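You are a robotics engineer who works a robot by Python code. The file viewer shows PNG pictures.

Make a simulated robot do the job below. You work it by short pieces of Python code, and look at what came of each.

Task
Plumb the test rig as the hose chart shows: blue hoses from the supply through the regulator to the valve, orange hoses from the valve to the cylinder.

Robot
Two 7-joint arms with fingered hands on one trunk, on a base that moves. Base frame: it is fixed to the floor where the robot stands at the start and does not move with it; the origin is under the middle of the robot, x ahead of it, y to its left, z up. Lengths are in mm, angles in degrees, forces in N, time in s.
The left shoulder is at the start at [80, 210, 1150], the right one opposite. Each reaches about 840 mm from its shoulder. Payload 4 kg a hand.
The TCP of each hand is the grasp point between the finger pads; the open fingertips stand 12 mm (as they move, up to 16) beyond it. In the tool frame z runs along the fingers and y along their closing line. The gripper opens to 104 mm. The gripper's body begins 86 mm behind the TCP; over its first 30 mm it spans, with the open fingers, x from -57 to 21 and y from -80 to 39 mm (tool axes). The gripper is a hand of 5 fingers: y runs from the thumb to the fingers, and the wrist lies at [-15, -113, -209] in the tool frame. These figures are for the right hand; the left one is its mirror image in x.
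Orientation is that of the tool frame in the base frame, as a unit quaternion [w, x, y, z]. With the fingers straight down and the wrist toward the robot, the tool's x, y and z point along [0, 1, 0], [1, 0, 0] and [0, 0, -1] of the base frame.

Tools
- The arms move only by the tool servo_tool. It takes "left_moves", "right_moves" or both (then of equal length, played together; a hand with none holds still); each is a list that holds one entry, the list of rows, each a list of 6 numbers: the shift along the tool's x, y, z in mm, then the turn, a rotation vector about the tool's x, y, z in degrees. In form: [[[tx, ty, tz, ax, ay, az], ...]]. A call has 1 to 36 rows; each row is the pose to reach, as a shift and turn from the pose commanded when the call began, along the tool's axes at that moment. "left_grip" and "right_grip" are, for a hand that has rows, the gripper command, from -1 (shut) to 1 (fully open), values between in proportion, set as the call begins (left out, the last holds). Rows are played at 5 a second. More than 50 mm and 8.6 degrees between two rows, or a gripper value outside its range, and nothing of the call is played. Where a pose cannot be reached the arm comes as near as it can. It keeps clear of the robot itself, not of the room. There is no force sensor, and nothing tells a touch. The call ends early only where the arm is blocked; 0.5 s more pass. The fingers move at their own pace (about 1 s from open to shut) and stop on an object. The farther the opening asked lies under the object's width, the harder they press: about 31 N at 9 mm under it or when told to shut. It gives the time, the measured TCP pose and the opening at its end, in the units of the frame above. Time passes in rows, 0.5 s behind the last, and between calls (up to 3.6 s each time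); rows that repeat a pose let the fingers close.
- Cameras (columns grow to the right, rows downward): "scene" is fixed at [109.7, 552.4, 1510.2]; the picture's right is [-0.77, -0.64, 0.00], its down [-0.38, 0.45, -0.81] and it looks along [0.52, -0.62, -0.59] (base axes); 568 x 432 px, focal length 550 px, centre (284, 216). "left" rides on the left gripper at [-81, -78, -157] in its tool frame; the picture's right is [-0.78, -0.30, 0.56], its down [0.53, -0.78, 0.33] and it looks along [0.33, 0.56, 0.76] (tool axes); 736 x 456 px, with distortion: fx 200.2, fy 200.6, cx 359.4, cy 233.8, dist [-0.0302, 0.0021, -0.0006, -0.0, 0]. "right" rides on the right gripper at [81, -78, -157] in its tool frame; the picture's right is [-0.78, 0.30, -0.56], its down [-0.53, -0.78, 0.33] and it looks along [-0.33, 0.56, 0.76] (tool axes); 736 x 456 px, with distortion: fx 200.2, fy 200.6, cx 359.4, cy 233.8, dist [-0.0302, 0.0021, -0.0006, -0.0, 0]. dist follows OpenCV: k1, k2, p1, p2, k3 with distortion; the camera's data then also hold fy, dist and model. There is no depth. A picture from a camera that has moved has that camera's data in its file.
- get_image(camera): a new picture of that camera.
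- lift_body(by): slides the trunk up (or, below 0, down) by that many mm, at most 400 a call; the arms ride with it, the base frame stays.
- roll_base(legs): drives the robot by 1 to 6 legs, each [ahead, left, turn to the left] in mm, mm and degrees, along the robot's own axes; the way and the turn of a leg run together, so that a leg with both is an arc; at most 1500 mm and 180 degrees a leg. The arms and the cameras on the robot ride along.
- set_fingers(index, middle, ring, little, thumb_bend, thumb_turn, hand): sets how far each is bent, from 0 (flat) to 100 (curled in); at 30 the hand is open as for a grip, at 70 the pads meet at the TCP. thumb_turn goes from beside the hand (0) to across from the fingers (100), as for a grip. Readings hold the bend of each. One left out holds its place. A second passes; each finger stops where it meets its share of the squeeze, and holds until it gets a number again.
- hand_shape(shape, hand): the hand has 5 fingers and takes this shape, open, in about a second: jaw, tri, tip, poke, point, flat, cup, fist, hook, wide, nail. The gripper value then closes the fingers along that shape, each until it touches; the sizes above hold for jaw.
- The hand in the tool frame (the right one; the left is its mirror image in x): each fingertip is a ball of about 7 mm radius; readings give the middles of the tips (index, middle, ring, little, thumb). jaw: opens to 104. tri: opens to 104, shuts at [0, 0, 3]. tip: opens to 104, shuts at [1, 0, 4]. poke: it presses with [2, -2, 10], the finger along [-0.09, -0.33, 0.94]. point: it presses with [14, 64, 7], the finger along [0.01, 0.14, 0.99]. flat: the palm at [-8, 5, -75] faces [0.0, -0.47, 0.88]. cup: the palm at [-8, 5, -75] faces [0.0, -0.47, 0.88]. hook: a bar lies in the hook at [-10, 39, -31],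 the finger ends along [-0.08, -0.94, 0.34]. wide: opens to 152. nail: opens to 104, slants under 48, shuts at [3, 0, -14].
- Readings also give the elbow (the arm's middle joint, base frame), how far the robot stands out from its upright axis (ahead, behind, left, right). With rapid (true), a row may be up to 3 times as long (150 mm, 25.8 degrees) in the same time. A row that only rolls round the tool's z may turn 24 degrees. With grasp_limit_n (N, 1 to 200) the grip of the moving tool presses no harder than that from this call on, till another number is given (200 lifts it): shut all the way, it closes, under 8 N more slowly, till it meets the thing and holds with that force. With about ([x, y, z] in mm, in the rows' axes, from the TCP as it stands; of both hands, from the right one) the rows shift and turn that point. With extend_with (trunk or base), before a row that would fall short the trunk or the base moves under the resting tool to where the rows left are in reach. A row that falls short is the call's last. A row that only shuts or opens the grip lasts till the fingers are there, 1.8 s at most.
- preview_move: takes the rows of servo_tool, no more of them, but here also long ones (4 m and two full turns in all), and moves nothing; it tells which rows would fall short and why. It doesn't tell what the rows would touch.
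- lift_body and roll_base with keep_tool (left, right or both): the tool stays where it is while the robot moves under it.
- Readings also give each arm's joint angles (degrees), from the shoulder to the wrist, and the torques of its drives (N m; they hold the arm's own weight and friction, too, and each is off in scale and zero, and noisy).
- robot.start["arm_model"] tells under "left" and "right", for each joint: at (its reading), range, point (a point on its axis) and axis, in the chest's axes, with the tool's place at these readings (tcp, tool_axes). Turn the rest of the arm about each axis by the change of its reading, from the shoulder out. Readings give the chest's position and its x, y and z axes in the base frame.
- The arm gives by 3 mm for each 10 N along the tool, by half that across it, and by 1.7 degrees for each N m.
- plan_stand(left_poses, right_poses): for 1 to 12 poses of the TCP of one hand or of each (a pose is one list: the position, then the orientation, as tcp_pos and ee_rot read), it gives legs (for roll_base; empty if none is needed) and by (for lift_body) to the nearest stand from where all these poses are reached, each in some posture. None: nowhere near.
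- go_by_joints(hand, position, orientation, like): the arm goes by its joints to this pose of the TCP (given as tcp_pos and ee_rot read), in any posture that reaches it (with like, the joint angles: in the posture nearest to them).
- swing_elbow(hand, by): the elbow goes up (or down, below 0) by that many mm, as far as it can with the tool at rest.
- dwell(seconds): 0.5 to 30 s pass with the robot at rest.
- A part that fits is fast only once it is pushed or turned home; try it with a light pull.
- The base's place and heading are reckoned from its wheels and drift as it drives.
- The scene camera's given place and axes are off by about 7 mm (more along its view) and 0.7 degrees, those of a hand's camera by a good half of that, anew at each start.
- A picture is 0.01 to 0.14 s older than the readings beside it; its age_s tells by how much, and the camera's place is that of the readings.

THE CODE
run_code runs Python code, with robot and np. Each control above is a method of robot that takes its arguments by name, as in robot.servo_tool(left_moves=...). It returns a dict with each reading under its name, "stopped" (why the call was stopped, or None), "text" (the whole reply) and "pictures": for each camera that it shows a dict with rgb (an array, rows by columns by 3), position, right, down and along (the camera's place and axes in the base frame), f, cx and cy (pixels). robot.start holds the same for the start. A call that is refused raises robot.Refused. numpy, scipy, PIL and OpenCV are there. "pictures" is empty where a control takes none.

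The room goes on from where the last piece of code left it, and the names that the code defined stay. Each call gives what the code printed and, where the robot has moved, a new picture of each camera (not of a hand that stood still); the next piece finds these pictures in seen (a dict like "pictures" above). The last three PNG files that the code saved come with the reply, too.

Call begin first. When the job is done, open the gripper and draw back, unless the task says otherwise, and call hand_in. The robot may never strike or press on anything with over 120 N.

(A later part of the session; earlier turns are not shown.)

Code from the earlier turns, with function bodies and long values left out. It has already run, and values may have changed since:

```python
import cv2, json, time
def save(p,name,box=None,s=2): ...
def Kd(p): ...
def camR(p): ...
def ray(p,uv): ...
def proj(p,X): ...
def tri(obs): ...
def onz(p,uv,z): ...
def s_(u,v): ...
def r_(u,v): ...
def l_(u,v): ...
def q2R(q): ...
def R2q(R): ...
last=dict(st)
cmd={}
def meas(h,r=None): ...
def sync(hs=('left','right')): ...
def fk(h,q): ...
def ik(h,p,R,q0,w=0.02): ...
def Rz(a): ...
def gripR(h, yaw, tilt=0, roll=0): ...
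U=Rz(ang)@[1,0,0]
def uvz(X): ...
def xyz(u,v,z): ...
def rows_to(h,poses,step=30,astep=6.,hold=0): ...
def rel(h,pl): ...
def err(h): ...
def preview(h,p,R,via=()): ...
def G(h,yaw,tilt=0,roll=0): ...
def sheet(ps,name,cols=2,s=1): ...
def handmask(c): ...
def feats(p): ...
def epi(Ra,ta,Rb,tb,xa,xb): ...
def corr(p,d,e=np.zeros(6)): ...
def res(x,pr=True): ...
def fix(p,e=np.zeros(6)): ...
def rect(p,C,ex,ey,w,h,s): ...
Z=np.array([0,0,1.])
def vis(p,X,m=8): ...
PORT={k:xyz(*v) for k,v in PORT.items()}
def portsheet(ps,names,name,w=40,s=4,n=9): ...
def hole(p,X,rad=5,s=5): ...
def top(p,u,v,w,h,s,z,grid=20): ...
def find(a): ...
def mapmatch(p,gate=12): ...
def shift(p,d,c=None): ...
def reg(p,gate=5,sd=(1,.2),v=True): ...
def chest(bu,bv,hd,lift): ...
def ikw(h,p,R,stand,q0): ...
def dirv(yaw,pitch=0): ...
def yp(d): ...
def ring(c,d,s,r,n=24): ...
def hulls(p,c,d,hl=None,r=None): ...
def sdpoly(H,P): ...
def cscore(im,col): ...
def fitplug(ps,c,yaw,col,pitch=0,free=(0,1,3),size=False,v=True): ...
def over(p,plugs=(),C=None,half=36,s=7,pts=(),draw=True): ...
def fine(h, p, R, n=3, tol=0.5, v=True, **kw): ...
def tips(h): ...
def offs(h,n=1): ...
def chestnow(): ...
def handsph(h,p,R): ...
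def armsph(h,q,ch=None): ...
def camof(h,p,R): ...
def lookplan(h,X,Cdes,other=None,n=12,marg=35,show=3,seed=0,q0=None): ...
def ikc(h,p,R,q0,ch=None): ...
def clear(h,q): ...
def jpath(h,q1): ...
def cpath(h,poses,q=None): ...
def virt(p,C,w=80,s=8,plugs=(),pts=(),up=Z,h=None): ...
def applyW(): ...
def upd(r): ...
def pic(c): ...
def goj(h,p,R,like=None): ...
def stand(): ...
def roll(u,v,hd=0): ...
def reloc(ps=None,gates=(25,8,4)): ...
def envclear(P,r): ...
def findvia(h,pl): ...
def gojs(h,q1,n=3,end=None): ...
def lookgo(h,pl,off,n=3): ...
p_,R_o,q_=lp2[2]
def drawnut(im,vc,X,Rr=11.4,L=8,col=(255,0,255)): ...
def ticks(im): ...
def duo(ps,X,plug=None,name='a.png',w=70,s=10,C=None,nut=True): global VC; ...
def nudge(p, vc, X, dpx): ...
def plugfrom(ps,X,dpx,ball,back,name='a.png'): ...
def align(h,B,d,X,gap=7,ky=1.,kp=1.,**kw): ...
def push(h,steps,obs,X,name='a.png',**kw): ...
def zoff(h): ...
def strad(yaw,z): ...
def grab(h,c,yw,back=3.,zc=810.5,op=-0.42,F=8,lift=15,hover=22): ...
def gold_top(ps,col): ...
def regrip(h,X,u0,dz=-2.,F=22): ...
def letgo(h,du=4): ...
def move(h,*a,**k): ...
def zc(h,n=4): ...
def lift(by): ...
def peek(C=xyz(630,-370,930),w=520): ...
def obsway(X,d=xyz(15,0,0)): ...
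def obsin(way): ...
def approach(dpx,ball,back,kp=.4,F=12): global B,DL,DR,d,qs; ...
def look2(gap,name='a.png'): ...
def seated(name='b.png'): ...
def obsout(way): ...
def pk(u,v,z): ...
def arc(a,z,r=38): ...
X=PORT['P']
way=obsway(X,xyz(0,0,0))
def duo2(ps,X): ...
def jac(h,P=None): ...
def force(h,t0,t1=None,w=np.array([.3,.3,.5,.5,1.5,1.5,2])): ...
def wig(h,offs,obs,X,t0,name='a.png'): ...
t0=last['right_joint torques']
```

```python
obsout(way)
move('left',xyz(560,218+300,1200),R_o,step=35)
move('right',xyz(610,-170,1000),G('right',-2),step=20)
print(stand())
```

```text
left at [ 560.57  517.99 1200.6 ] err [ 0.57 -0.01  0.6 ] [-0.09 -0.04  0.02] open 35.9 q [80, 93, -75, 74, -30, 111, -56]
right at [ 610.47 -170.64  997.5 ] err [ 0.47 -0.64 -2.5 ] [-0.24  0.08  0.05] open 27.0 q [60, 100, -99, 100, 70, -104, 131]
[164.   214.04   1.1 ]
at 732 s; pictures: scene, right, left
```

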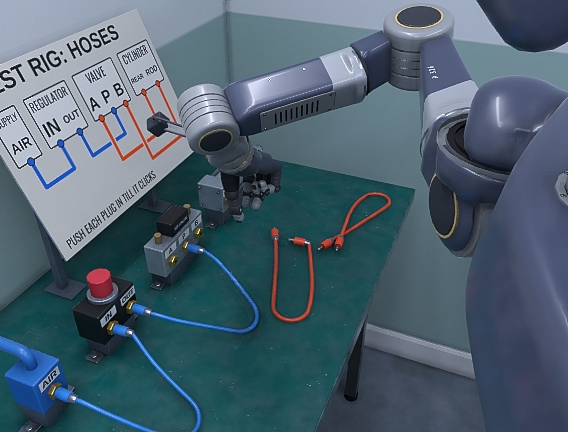

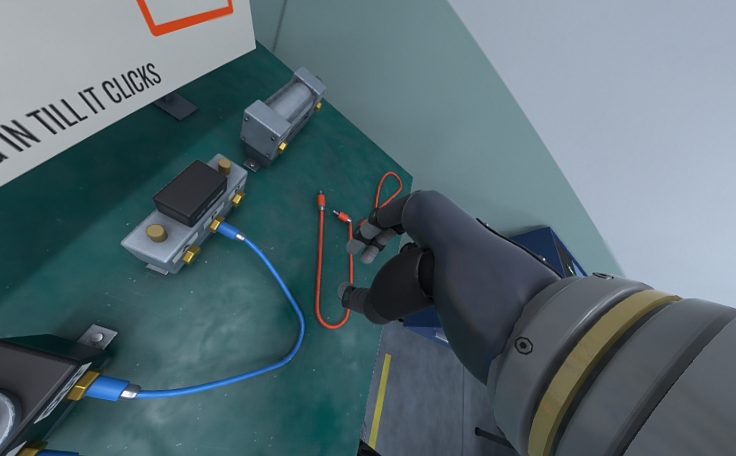

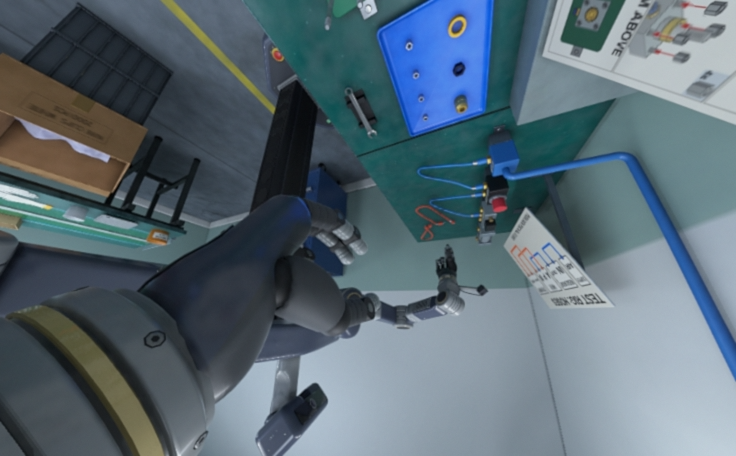

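```python
roll(168,70)
ps=reloc()
print(stand())
q=ps[1]
save(top(q,590,-330,560,380,2.2,806),'a.png',s=1)
c,yw,_=fitplug([q],xyz(641,-357,810),-65,'o')
preview('right',c+Z*30,G('right',-60))
```

```text
stand [171.13  62.73   0.9 ]
reloc n [8, 21] d [-0.33  2.71] -0.0 med 0.72
[170.8   65.46   0.9 ]
plug [ 639.56 -356.4   810.    -62.07    0.     11.1     7.6 ] rms 0.106
every row is in reach
right fingertips at the last pose, as now bent (base frame): [[704.0, -172.0, 837.0], [691.0, -160.0, 837.0], [697.0, -129.0, 896.0], [691.0, -120.0, 903.0], [725.0, -136.0, 838.0]]
at 734 s; pictures: scene, right, left, a.png
```

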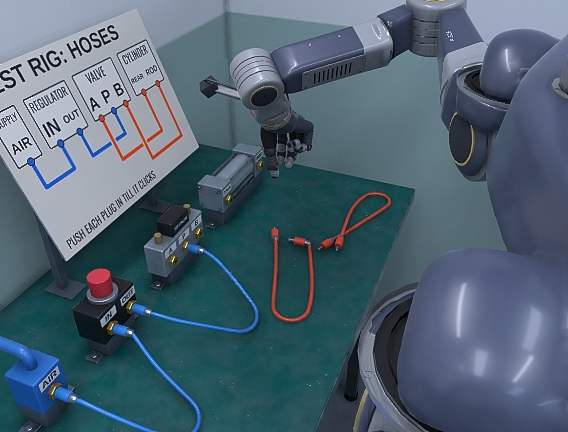

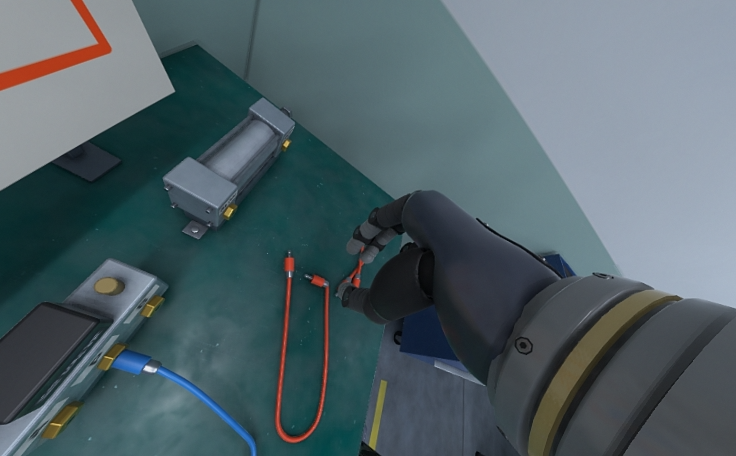

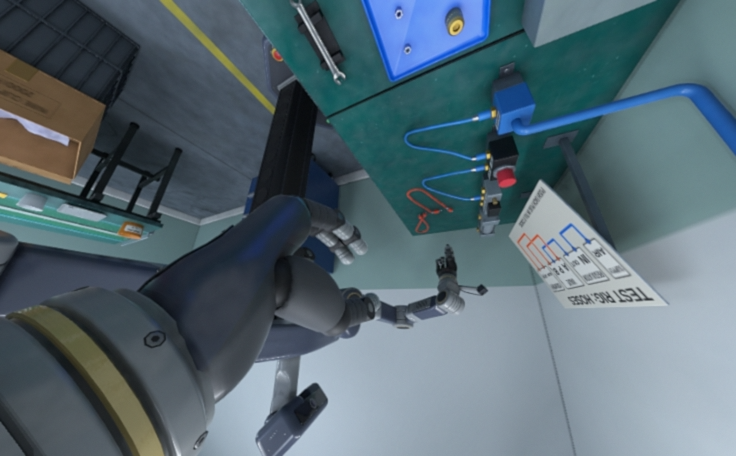

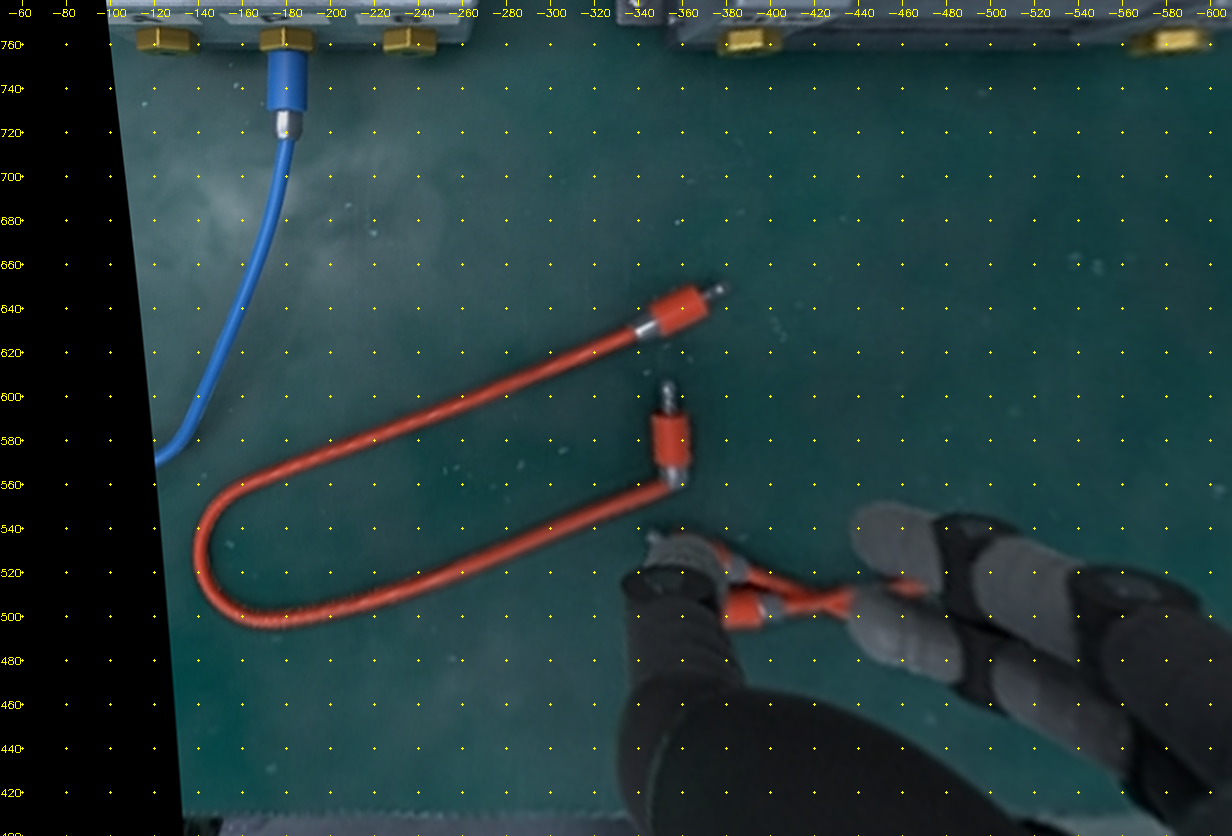

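```python
R=G('right',yw)
print(cpath('right',rows_to('right',[(c+Z*120,R),(c+Z*3,R)],40,10)));preview('right',c,R,via=[(c+Z*120,R)])
ok=move('right',c+Z*100,R,grip=-0.5,step=20,hold=1)
if ok:
    move('right',c-3*dirv(yw)+Z*35,R,step=15,hold=2)
    q=fix(pic('right'));c,yw,_=fitplug([q],c,yw,'o');print(zc('right',2))
    save(over(q,[(c,yw,0)],half=50,s=6,C=c),'a.png',s=1)
```

```text
(array([-24.51, 506.81]), np.float64(0.0), [41, 74, -105, 46, 76, -103, 161])
every row is in reach
right fingertips at the last pose, as now bent (base frame): [[703.0, -172.0, 807.0], [690.0, -159.0, 807.0], [698.0, -129.0, 866.0], [692.0, -120.0, 873.0], [726.0, -137.0, 808.0]]
right at [ 640.32 -353.73  911.3 ] err [0.76 2.67 1.3 ] [-0.17  0.19 -0.11] open 27.0 q [45, 89, -110, 57, 90, -108, 164]
right at [ 638.84 -352.76  847.6 ] err [0.68 0.99 2.6 ] [-0.17  0.19 -0.11] open 27.0 q [42, 82, -114, 52, 88, -102, 164]
plug [ 638.07 -357.29  810.    -63.41    0.     11.1     7.6 ] rms 0.087
808.3499999999999
at 738 s; pictures: scene, right, a.png
```

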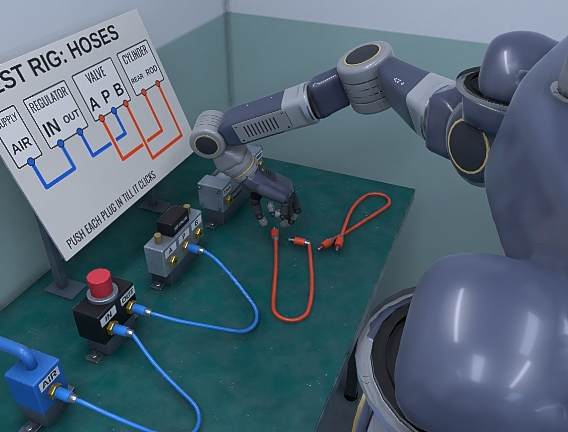

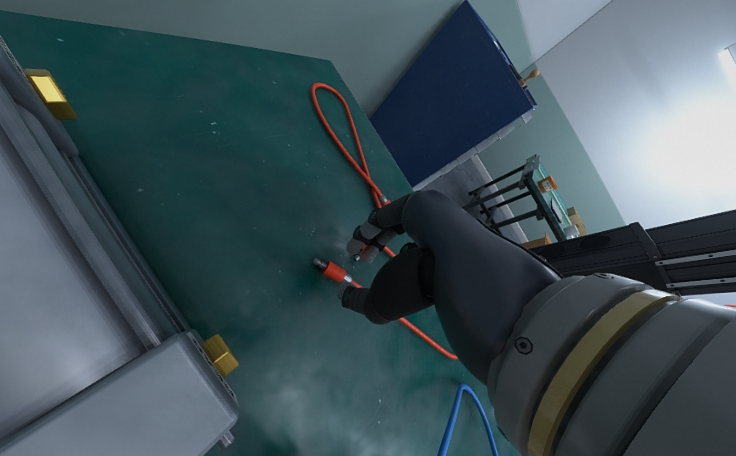

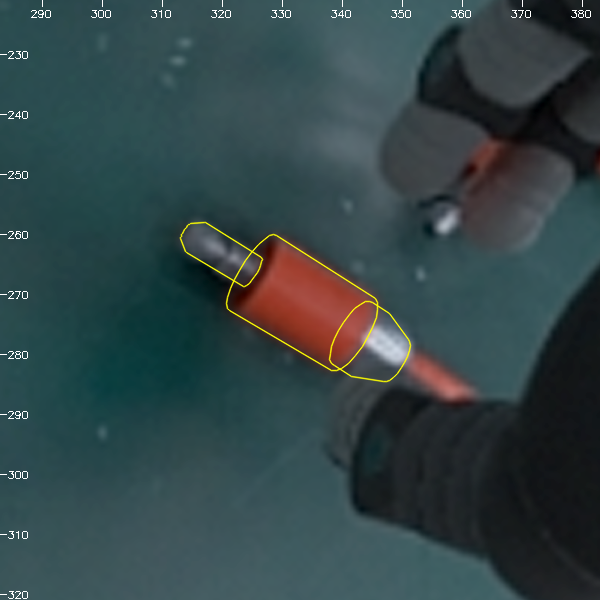

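```python
grab.col='o'
grab('right',c,yw,back=3,zc=808.3,op=-0.52,F=8,lift=15)
```

```text
right at [ 637.18 -354.45  831.2 ] err [0.45 0.16 0.9 ] [ 0.06 -0.15 -0.26] open 25.6 q [42, 81, -115, 50, 89, -100, 164]
plug [ 638.83 -357.36  810.    -62.91    0.     11.1     7.6 ] rms 0.129
right at [ 637.46 -354.53  812.  ] err [0.21 0.12 3.7 ] [ 0.02 -0.26  0.21] open 24.6 q [41, 79, -115, 48, 87, -99, 163]
right at [ 639.37 -353.76  812.8 ] err [2.12 0.9  4.5 ] [ 0.33 -0.39  0.11] open 10.0 q [41, 79, -115, 48, 88, -98, 163]
right at [ 638.7  -353.55  825.1 ] err [1.45 1.1  1.8 ] [0.04 0.11 0.21] open 8.8 q [42, 80, -115, 49, 88, -100, 163]
[[9.8, 11.1, 3.5], [-9.4, 11.2, 4.0], [-25.2, -4.9, -64.9], [-36.5, -6.2, -70.6], [0.0, -14.2, 3.3]]
at 745 s; pictures: scene, right, a.png
```

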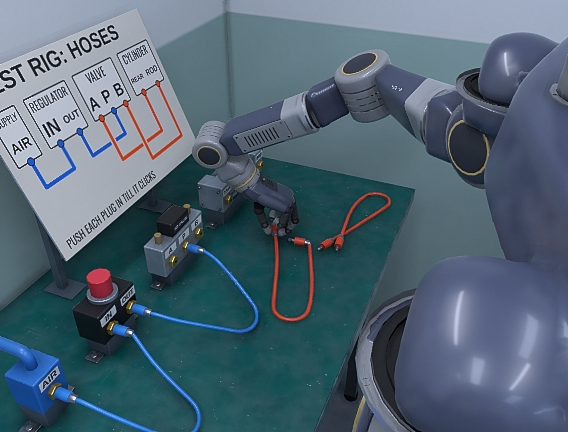

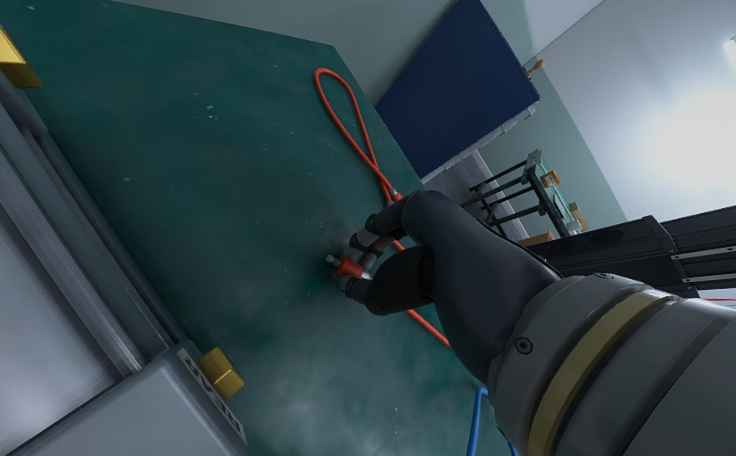

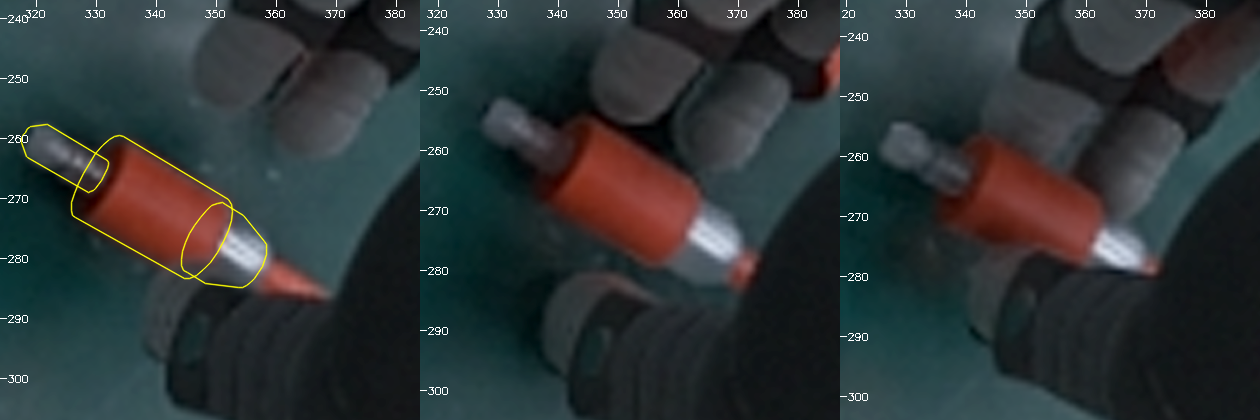

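```python
ims=[]
for (u,v,z,y) in [(645,-345,870,-58),(670,-300,900,-40),(685,-240,910,-22),(695,-190,910,-10)]:
    assert move('right',xyz(u,v,z),G('right',y),step=8,astep=3,quiet=True)
    print(last['right_fingertips'][0],last['right_fingertips'][1],last['right_fingertips'][4]);ims.append(over(fix(pic('right')),C=meas('right')[0],half=35,s=5))
sheet(ims,'a.png',cols=4)
```

```text
[9.8, 11.1, 3.5] [-9.4, 11.2, 4.0] [0.0, -14.2, 3.3]
[9.8, 11.1, 3.5] [-9.4, 11.2, 4.0] [0.0, -14.2, 3.3]
[9.8, 11.1, 3.5] [-9.4, 11.2, 4.0] [0.0, -14.2, 3.3]
[9.8, 11.1, 3.5] [-9.4, 11.2, 4.0] [0.0, -14.2, 3.3]
at 752 s; pictures: scene, right, a.png
```

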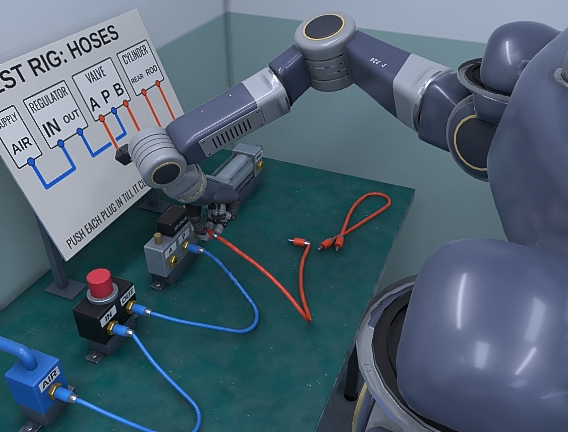

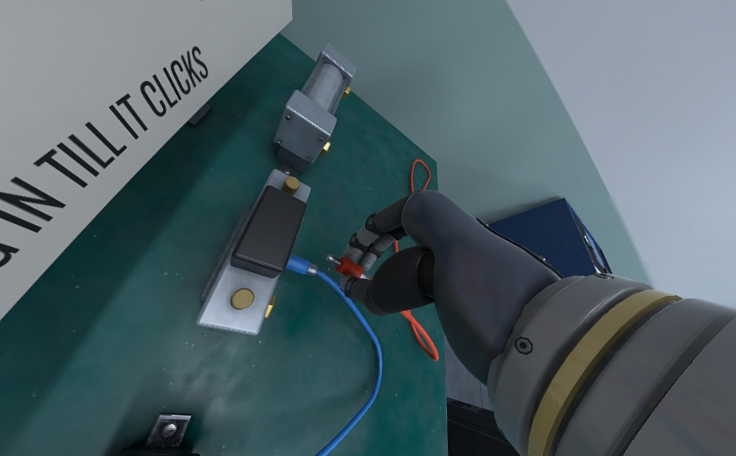

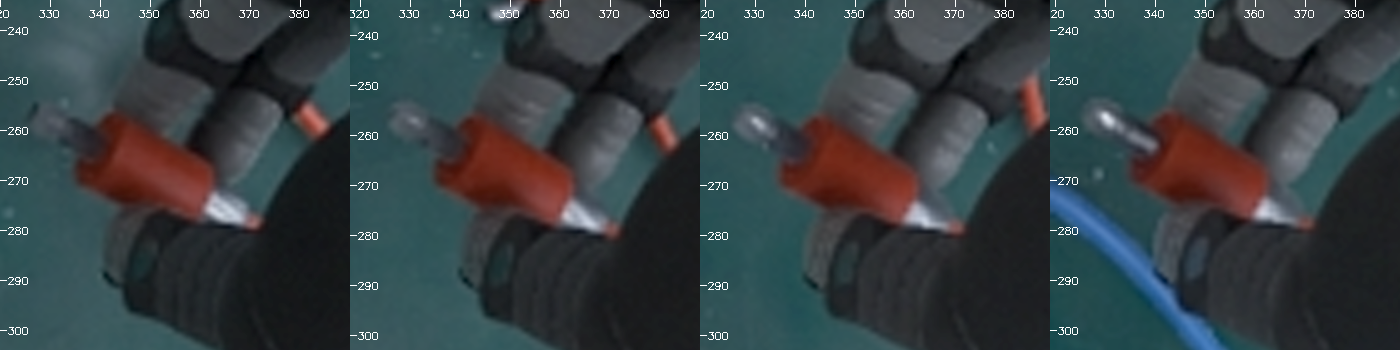

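```python
X=PORT['A']
assert move('right',X+xyz(-45,0,40),G('right',-2),step=8,astep=3,quiet=True)
move('right',X+xyz(-45,-1,2),G('right',-2),step=6,hold=1)
way=obsway(X)
```

```text
right at [ 697.57 -146.73  866.7 ] err [-2.77  0.26  1.33] [-0.13  0.1  -0.08] open 9.3 q [20, 85, -114, 70, 73, -96, 147]
(array([44.65, 31.31]), np.float64(0.0), [10, 64, -102, 75, -58, 30, -39])
every row is in reach
left fingertips at the last pose, as now bent (base frame): [[595.0, 32.0, 885.0], [580.0, 26.0, 893.0], [554.0, 80.0, 926.0], [543.0, 83.0, 932.0], [606.0, 40.0, 936.0]]
at 756 s; pictures: scene, right
```

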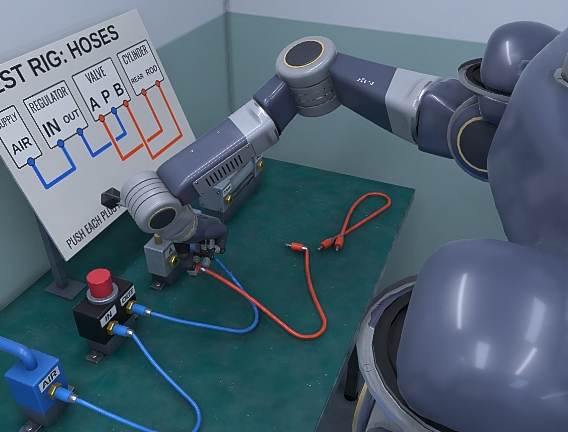

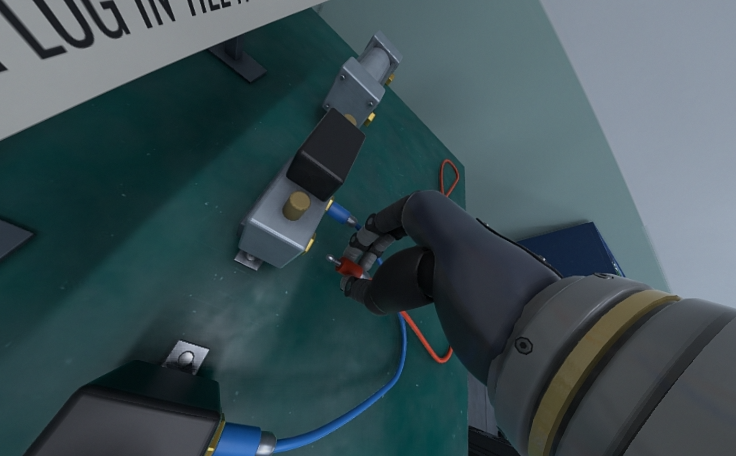

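```python
obsin(way)
pl_,pr_=fix(pic('left')),fix(pic('right')); duo([pl_,pr_],X)
```

```text
[158.  86.]
[88. 50.]
[46. 32.]
at 763 s; pictures: scene, left, a.png
```

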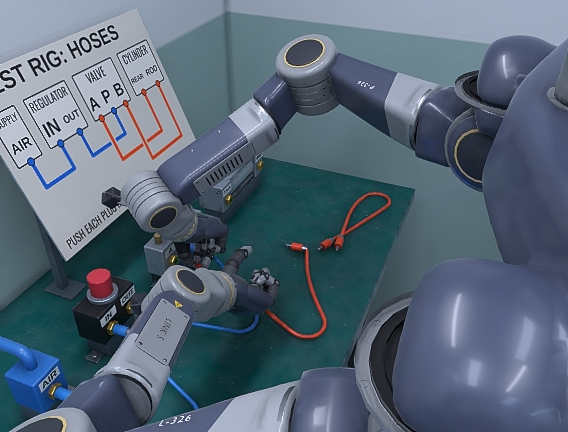

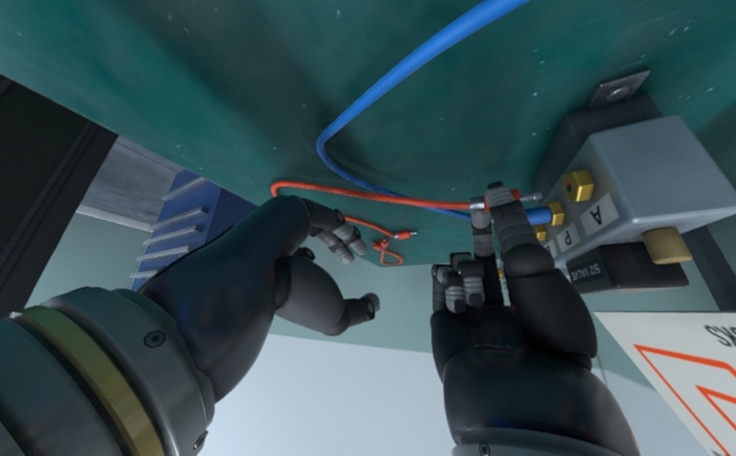

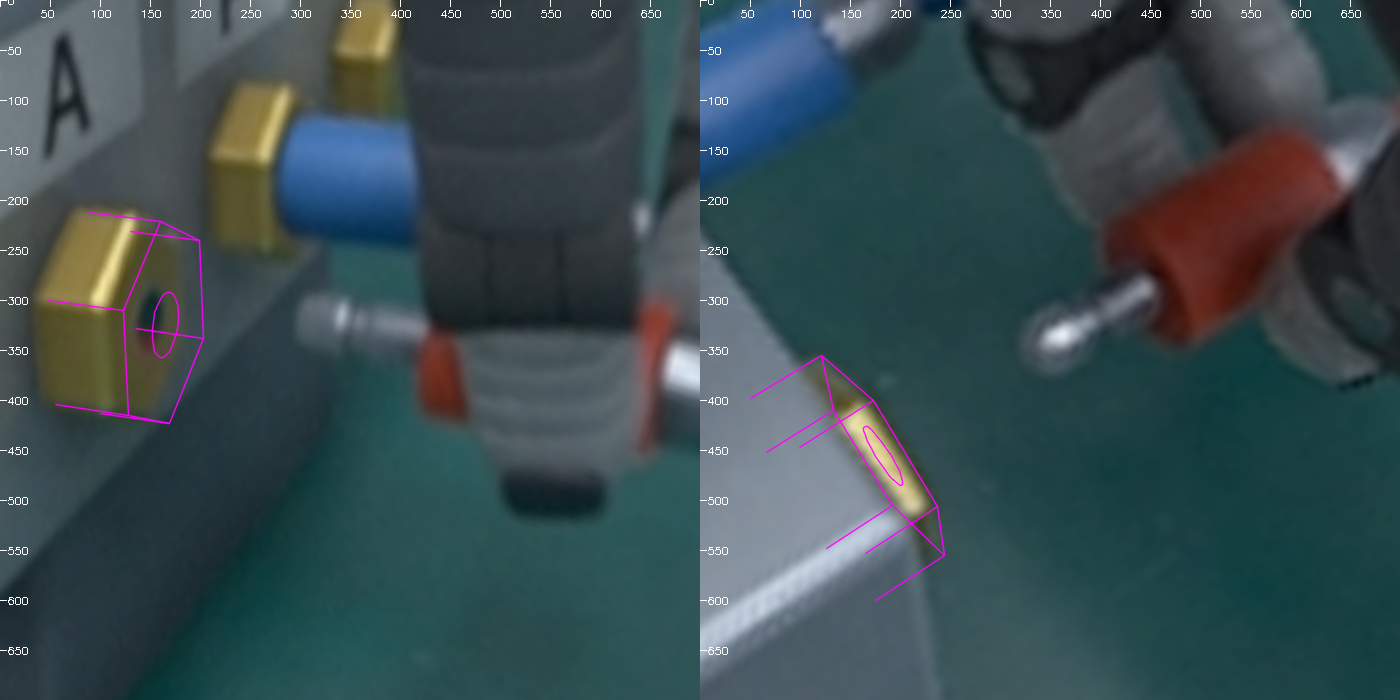

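```python
approach([(-13,-4),(-2,0)],[(322,320),(355,337)],[(655,377),(665,148)],kp=.4,F=9)
```

```text
ball-port [-19.61   1.42   3.67] resid [ 5.64 -3.41 -2.12  6.19] yaw 0.0 pitch 2.3
right at [ 713.12 -148.53  861.6 ] err [ 0.18 -0.13 -0.54] [-0.03 -0.36 -0.05] open 8.9 q [18, 87, -116, 66, 76, -96, 144]
at 765 s; pictures: scene, right, b.png, a.png
```

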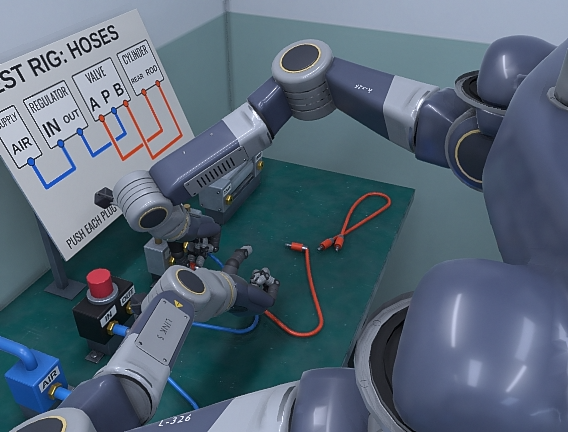

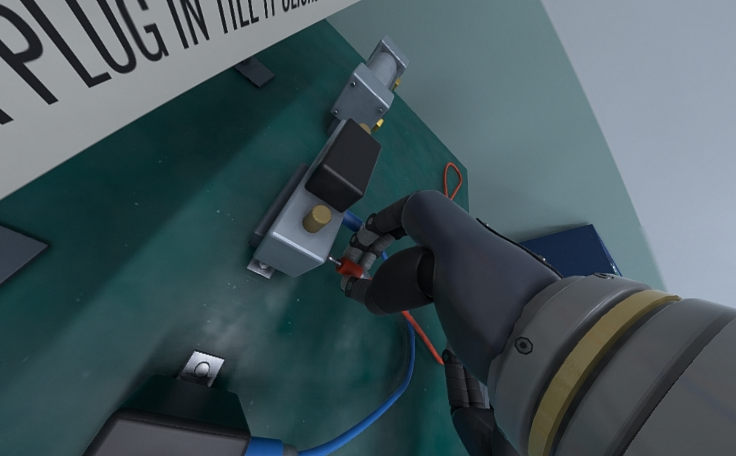

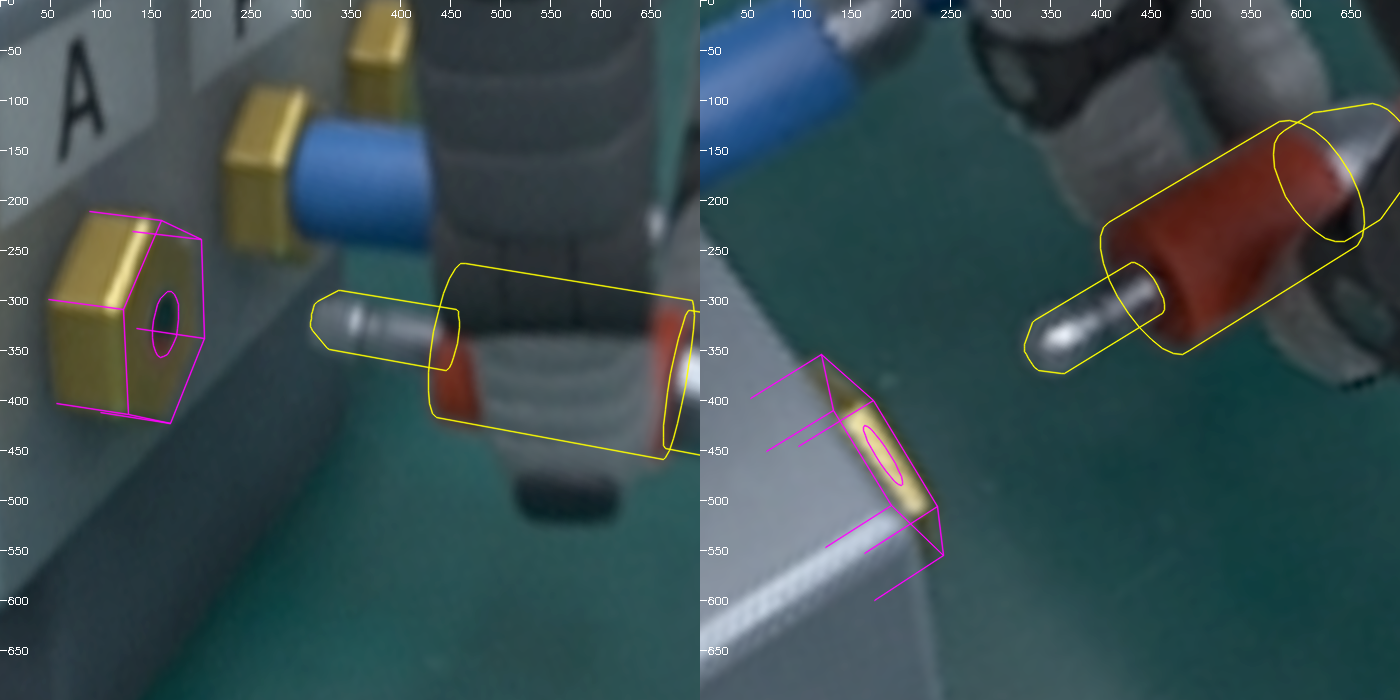

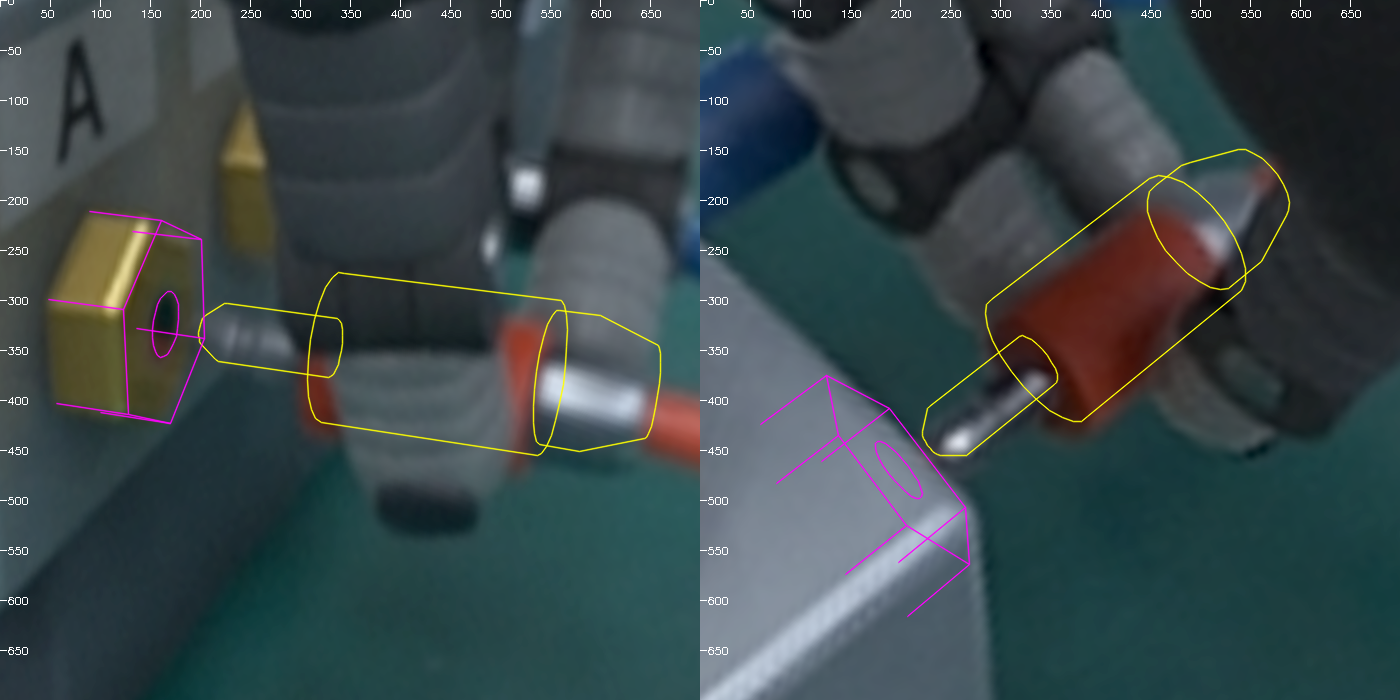

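```python
t0=last['right_joint torques']
wig('right',[(5,-.5,.3),(9,-.5,.5),(12,-.5,1),(15,-.5,1)],'left',X,t0)
print(last['right_fingertips'])
```

```text
[ 717.93 -148.9   862.44] meas [ 717.45 -148.38  863.9 ] F [ 0.  -0.2 -0.7] -1.0
[ 721.93 -148.9   862.64] meas [ 721.26 -148.91  864.2 ] F [ 2.4 -0.  -0.7] -0.63
[ 724.93 -148.9   863.14] meas [ 722.7  -149.67  864.7 ] F [ 3.9 -0.  -1.5] -0.36
[ 727.93 -148.9   863.14] meas [ 725.16 -148.11  864.9 ] F [ 6.9  0.6 -0.9] 0.18
[[7.5, 11.1, 4.5], [-8.6, 10.8, 4.3], [-25.2, -4.9, -64.9], [-36.5, -6.2, -70.6], [-1.1, -13.6, 2.8]]
at 769 s; pictures: scene, right, a.png
```

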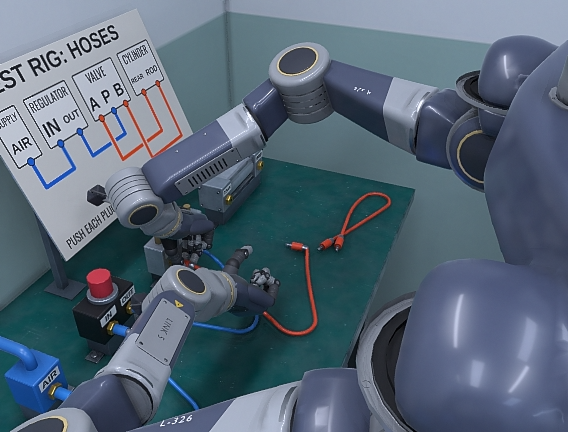

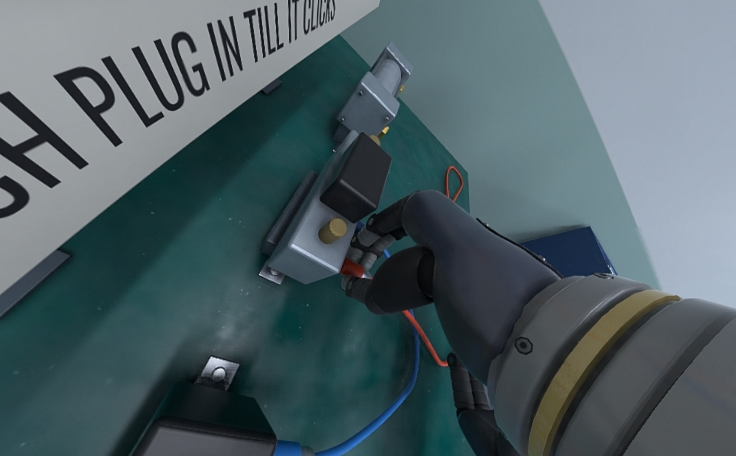

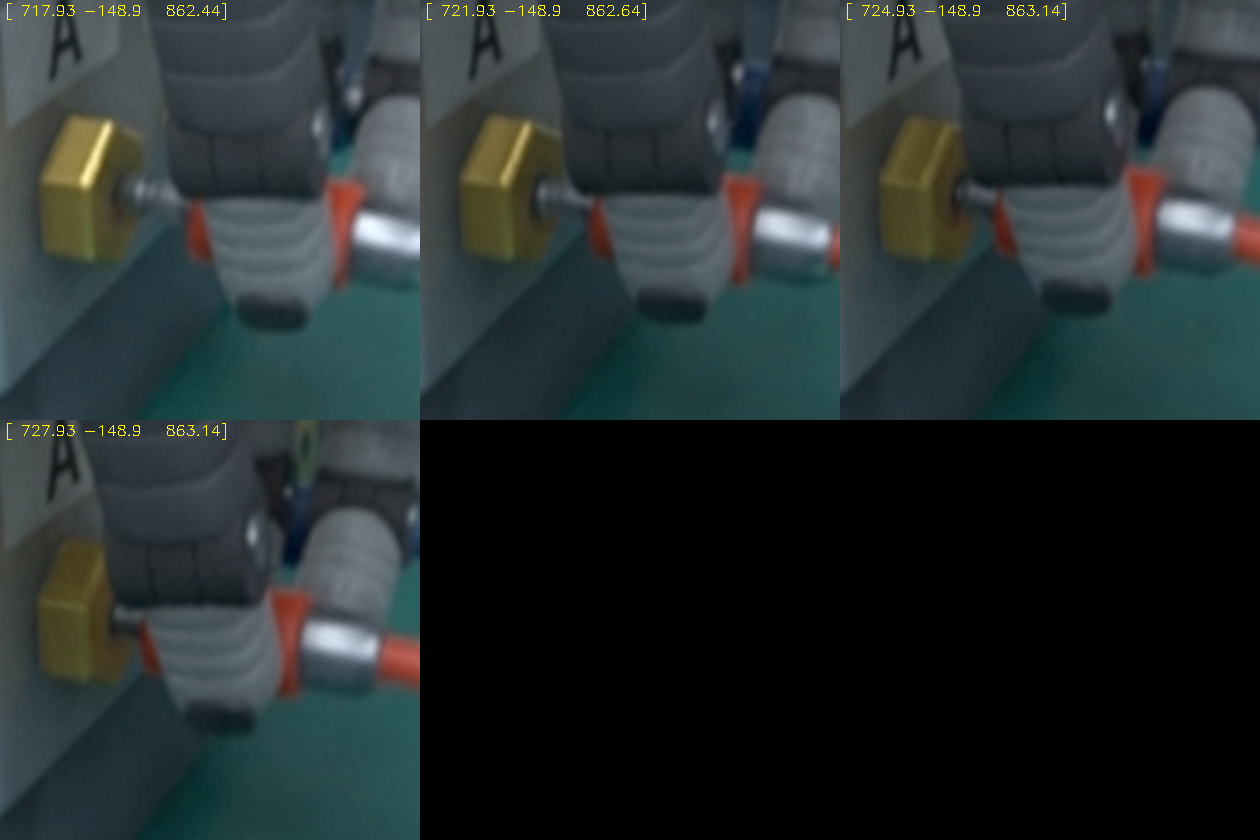

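```python
wig('right',[(2,0,0),(3.5,0,0)],'left',X,t0,name='b.png')
print(last['right_fingertips'])
move('right',cmd['right'][0]-U*3,grip=-0.58,hold=4,quiet=True)
move('right',xyz(718.5,-149.5,860.5),step=4,hold=1)
pl_,pr_=fix(pic('left')),fix(pic('right')); duo([pl_,pr_],X)
```

```text
[ 729.93 -148.9   863.14] meas [ 725.47 -148.1   864.7 ] F [ 8.   0.1 -1.7] 0.35
[ 731.43 -148.9   863.14] meas [ 727.35 -149.51  865.1 ] F [10.6  0.3 -1.9] 0.81
[[7.5, 11.1, 4.5], [-8.6, 10.8, 4.3], [-25.2, -4.9, -64.9], [-36.5, -6.2, -70.6], [-1.1, -13.6, 2.8]]
right at [ 717.6  -149.26  860.1 ] err [-0.9   0.24 -0.4 ] [-0.17 -0.15 -0.16] open 20.7 q [18, 86, -115, 65, 75, -96, 143]
at 773 s; pictures: scene, right, b.png, a.png
```

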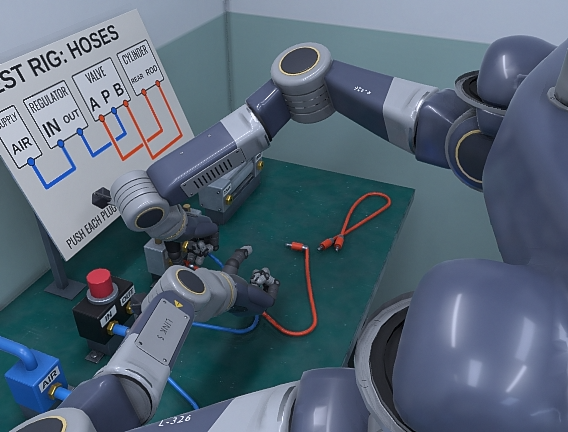

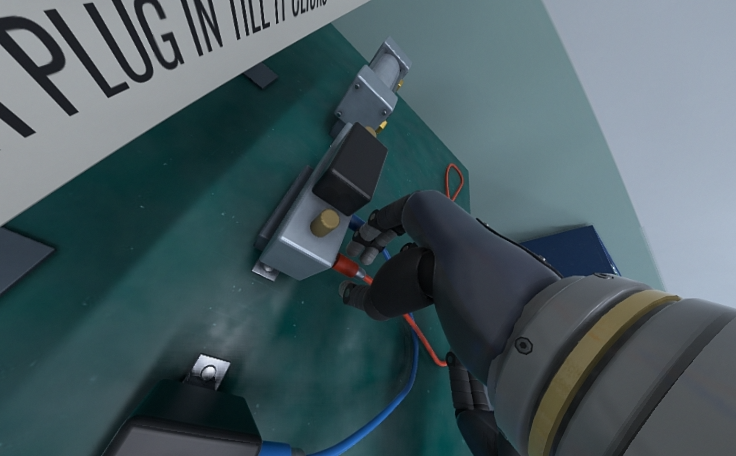

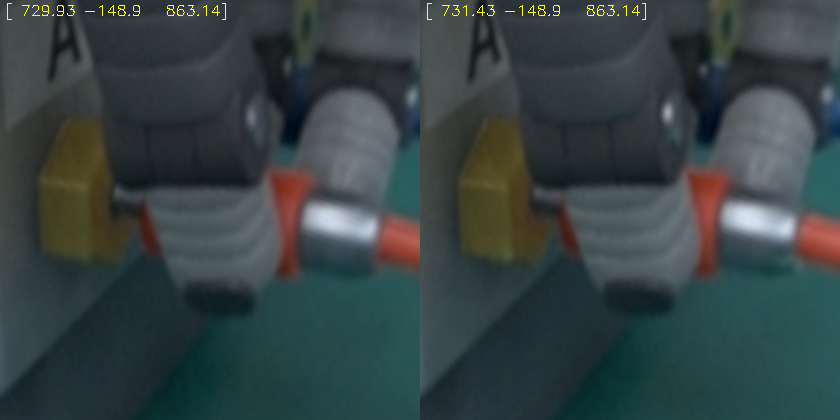

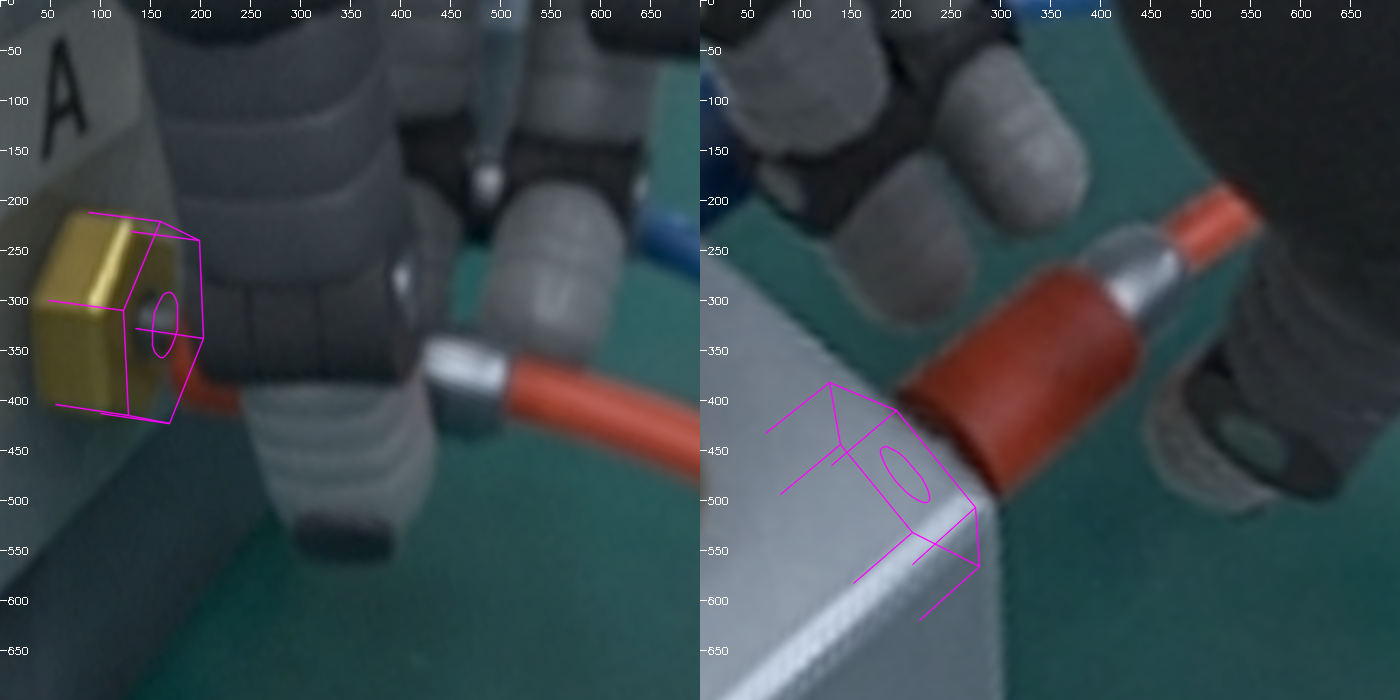

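```python
move('right',xyz(719.5,-151.5,861.5),step=3,hold=1)
t0=last['right_joint torques']
move('right',grip=-1,hold=6,grasp_limit_n=22)
print(last['right_fingertips'],force('right',t0))
wig('right',[(0,0,0),(3,0,1),(6,0,2),(8,0,2),(10,0,2),(12,0,2)],'left',X,t0)
print(last['right_fingertips'])
```

```text
right at [ 718.97 -150.94  862.3 ] err [-0.53  0.56  0.8 ] [-0.17 -0.15 -0.27] open 20.7 q [18, 87, -115, 65, 75, -96, 142]
right at [ 717.73 -150.56  861.9 ] err [-1.77  0.94  0.4 ] [-0.17 -0.15 -0.16] open 5.9 q [18, 88, -116, 65, 76, -95, 143]
[[8.7, 8.0, 3.7], [-6.8, 8.0, 3.6], [-24.9, -6.2, -64.8], [-37.0, -6.4, -70.1], [0.3, -15.8, 2.5]] (array([ 1. , -1.7, -1.2]), array([-0.24,  0.73, -0.42,  0.01,  0.06,  0.03,  0.01]))
[ 719.5 -151.5  861.5] meas [ 717.73 -150.56  861.9 ] F [ 1.4 -1.3 -0.4] -1.06
[ 722.5 -151.5  862.5] meas [ 718.38 -151.17  862.6 ] F [ 5.1 -2.  -1.5] -0.53
[ 725.5 -151.5  863.5] meas [ 720.38 -151.47  863.6 ] F [9.8 0.8 0.1] 0.57
[ 727.5 -151.5  863.5] meas [ 721.18 -150.88  863.3 ] F [13.4  0.6 -0.8] 1.18
[ 729.5 -151.5  863.5] meas [ 721.66 -152.07  864.1 ] F [14.9  1.1 -0.8] 1.51
[ 731.5 -151.5  863.5] meas [ 723.57 -151.29  863.5 ] F [16.9  0.6 -1.6] 1.84
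[[8.7, 8.0, 3.7], [-15.3, 7.0, 3.0], [-25.2, -3.8, -65.6], [-37.4, -5.7, -71.0], [-2.5, -13.7, 2.9]]
at 781 s; pictures: scene, right, a.png
```

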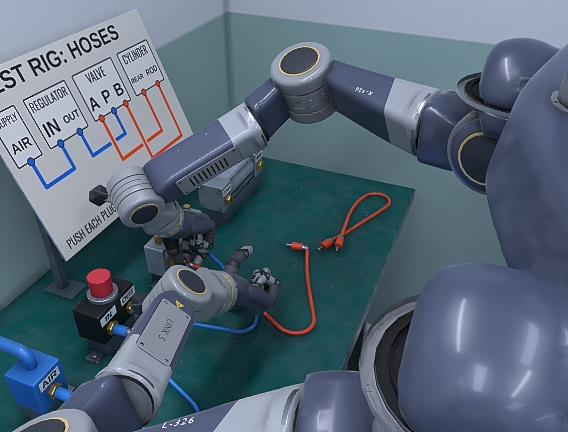

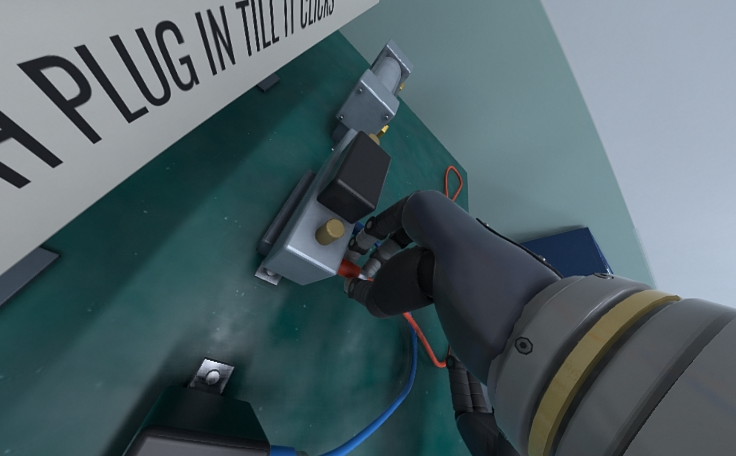

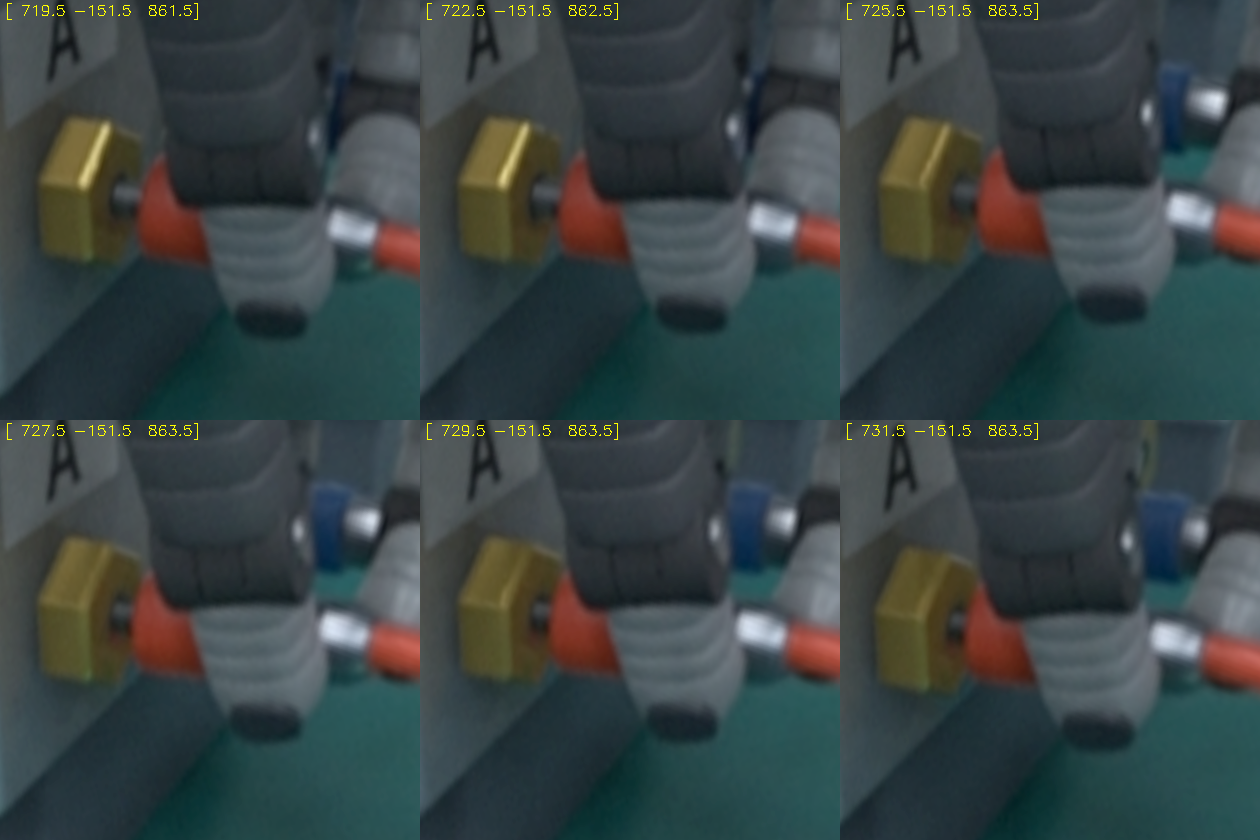

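```python
wig('right',[(0,-1.5,-1.5),(1,1,-2),(1,-1.5,0),(2,0,-2),(3,-1,-1),(4,0,-1)],'left',X,t0)
print(last['right_fingertips'])
```

```text
[ 731.5 -153.   862. ] meas [ 722.91 -151.72  862.7 ] F [17.9 -1.7 -4.7] 1.91
[ 732.5 -150.5  861.5] meas [ 723.22 -151.39  862.6 ] F [18.4  1.7 -3.2] 2.37
[ 732.5 -153.   863.5] meas [ 723.77 -150.62  863.6 ] F [16.8  0.2 -0.1] 1.68
[ 733.5 -151.5  861.5] meas [ 727.34 -151.6   862.1 ] F [14.7  1.3 -2.7] 1.72
[ 734.5 -152.5  862.5] meas [ 726.94 -150.85  862.1 ] F [16.2 -0.2 -1.6] 1.67
[ 735.5 -151.5  862.5] meas [ 727.06 -150.78  862.3 ] F [18.3  0.3 -2. ] 2.12
[[8.7, 8.0, 3.7], [-15.3, 8.7, 4.5], [-25.2, -3.8, -65.6], [-37.4, -5.7, -71.0], [-3.2, -14.2, 2.9]]
at 785 s; pictures: scene, right, a.png
```

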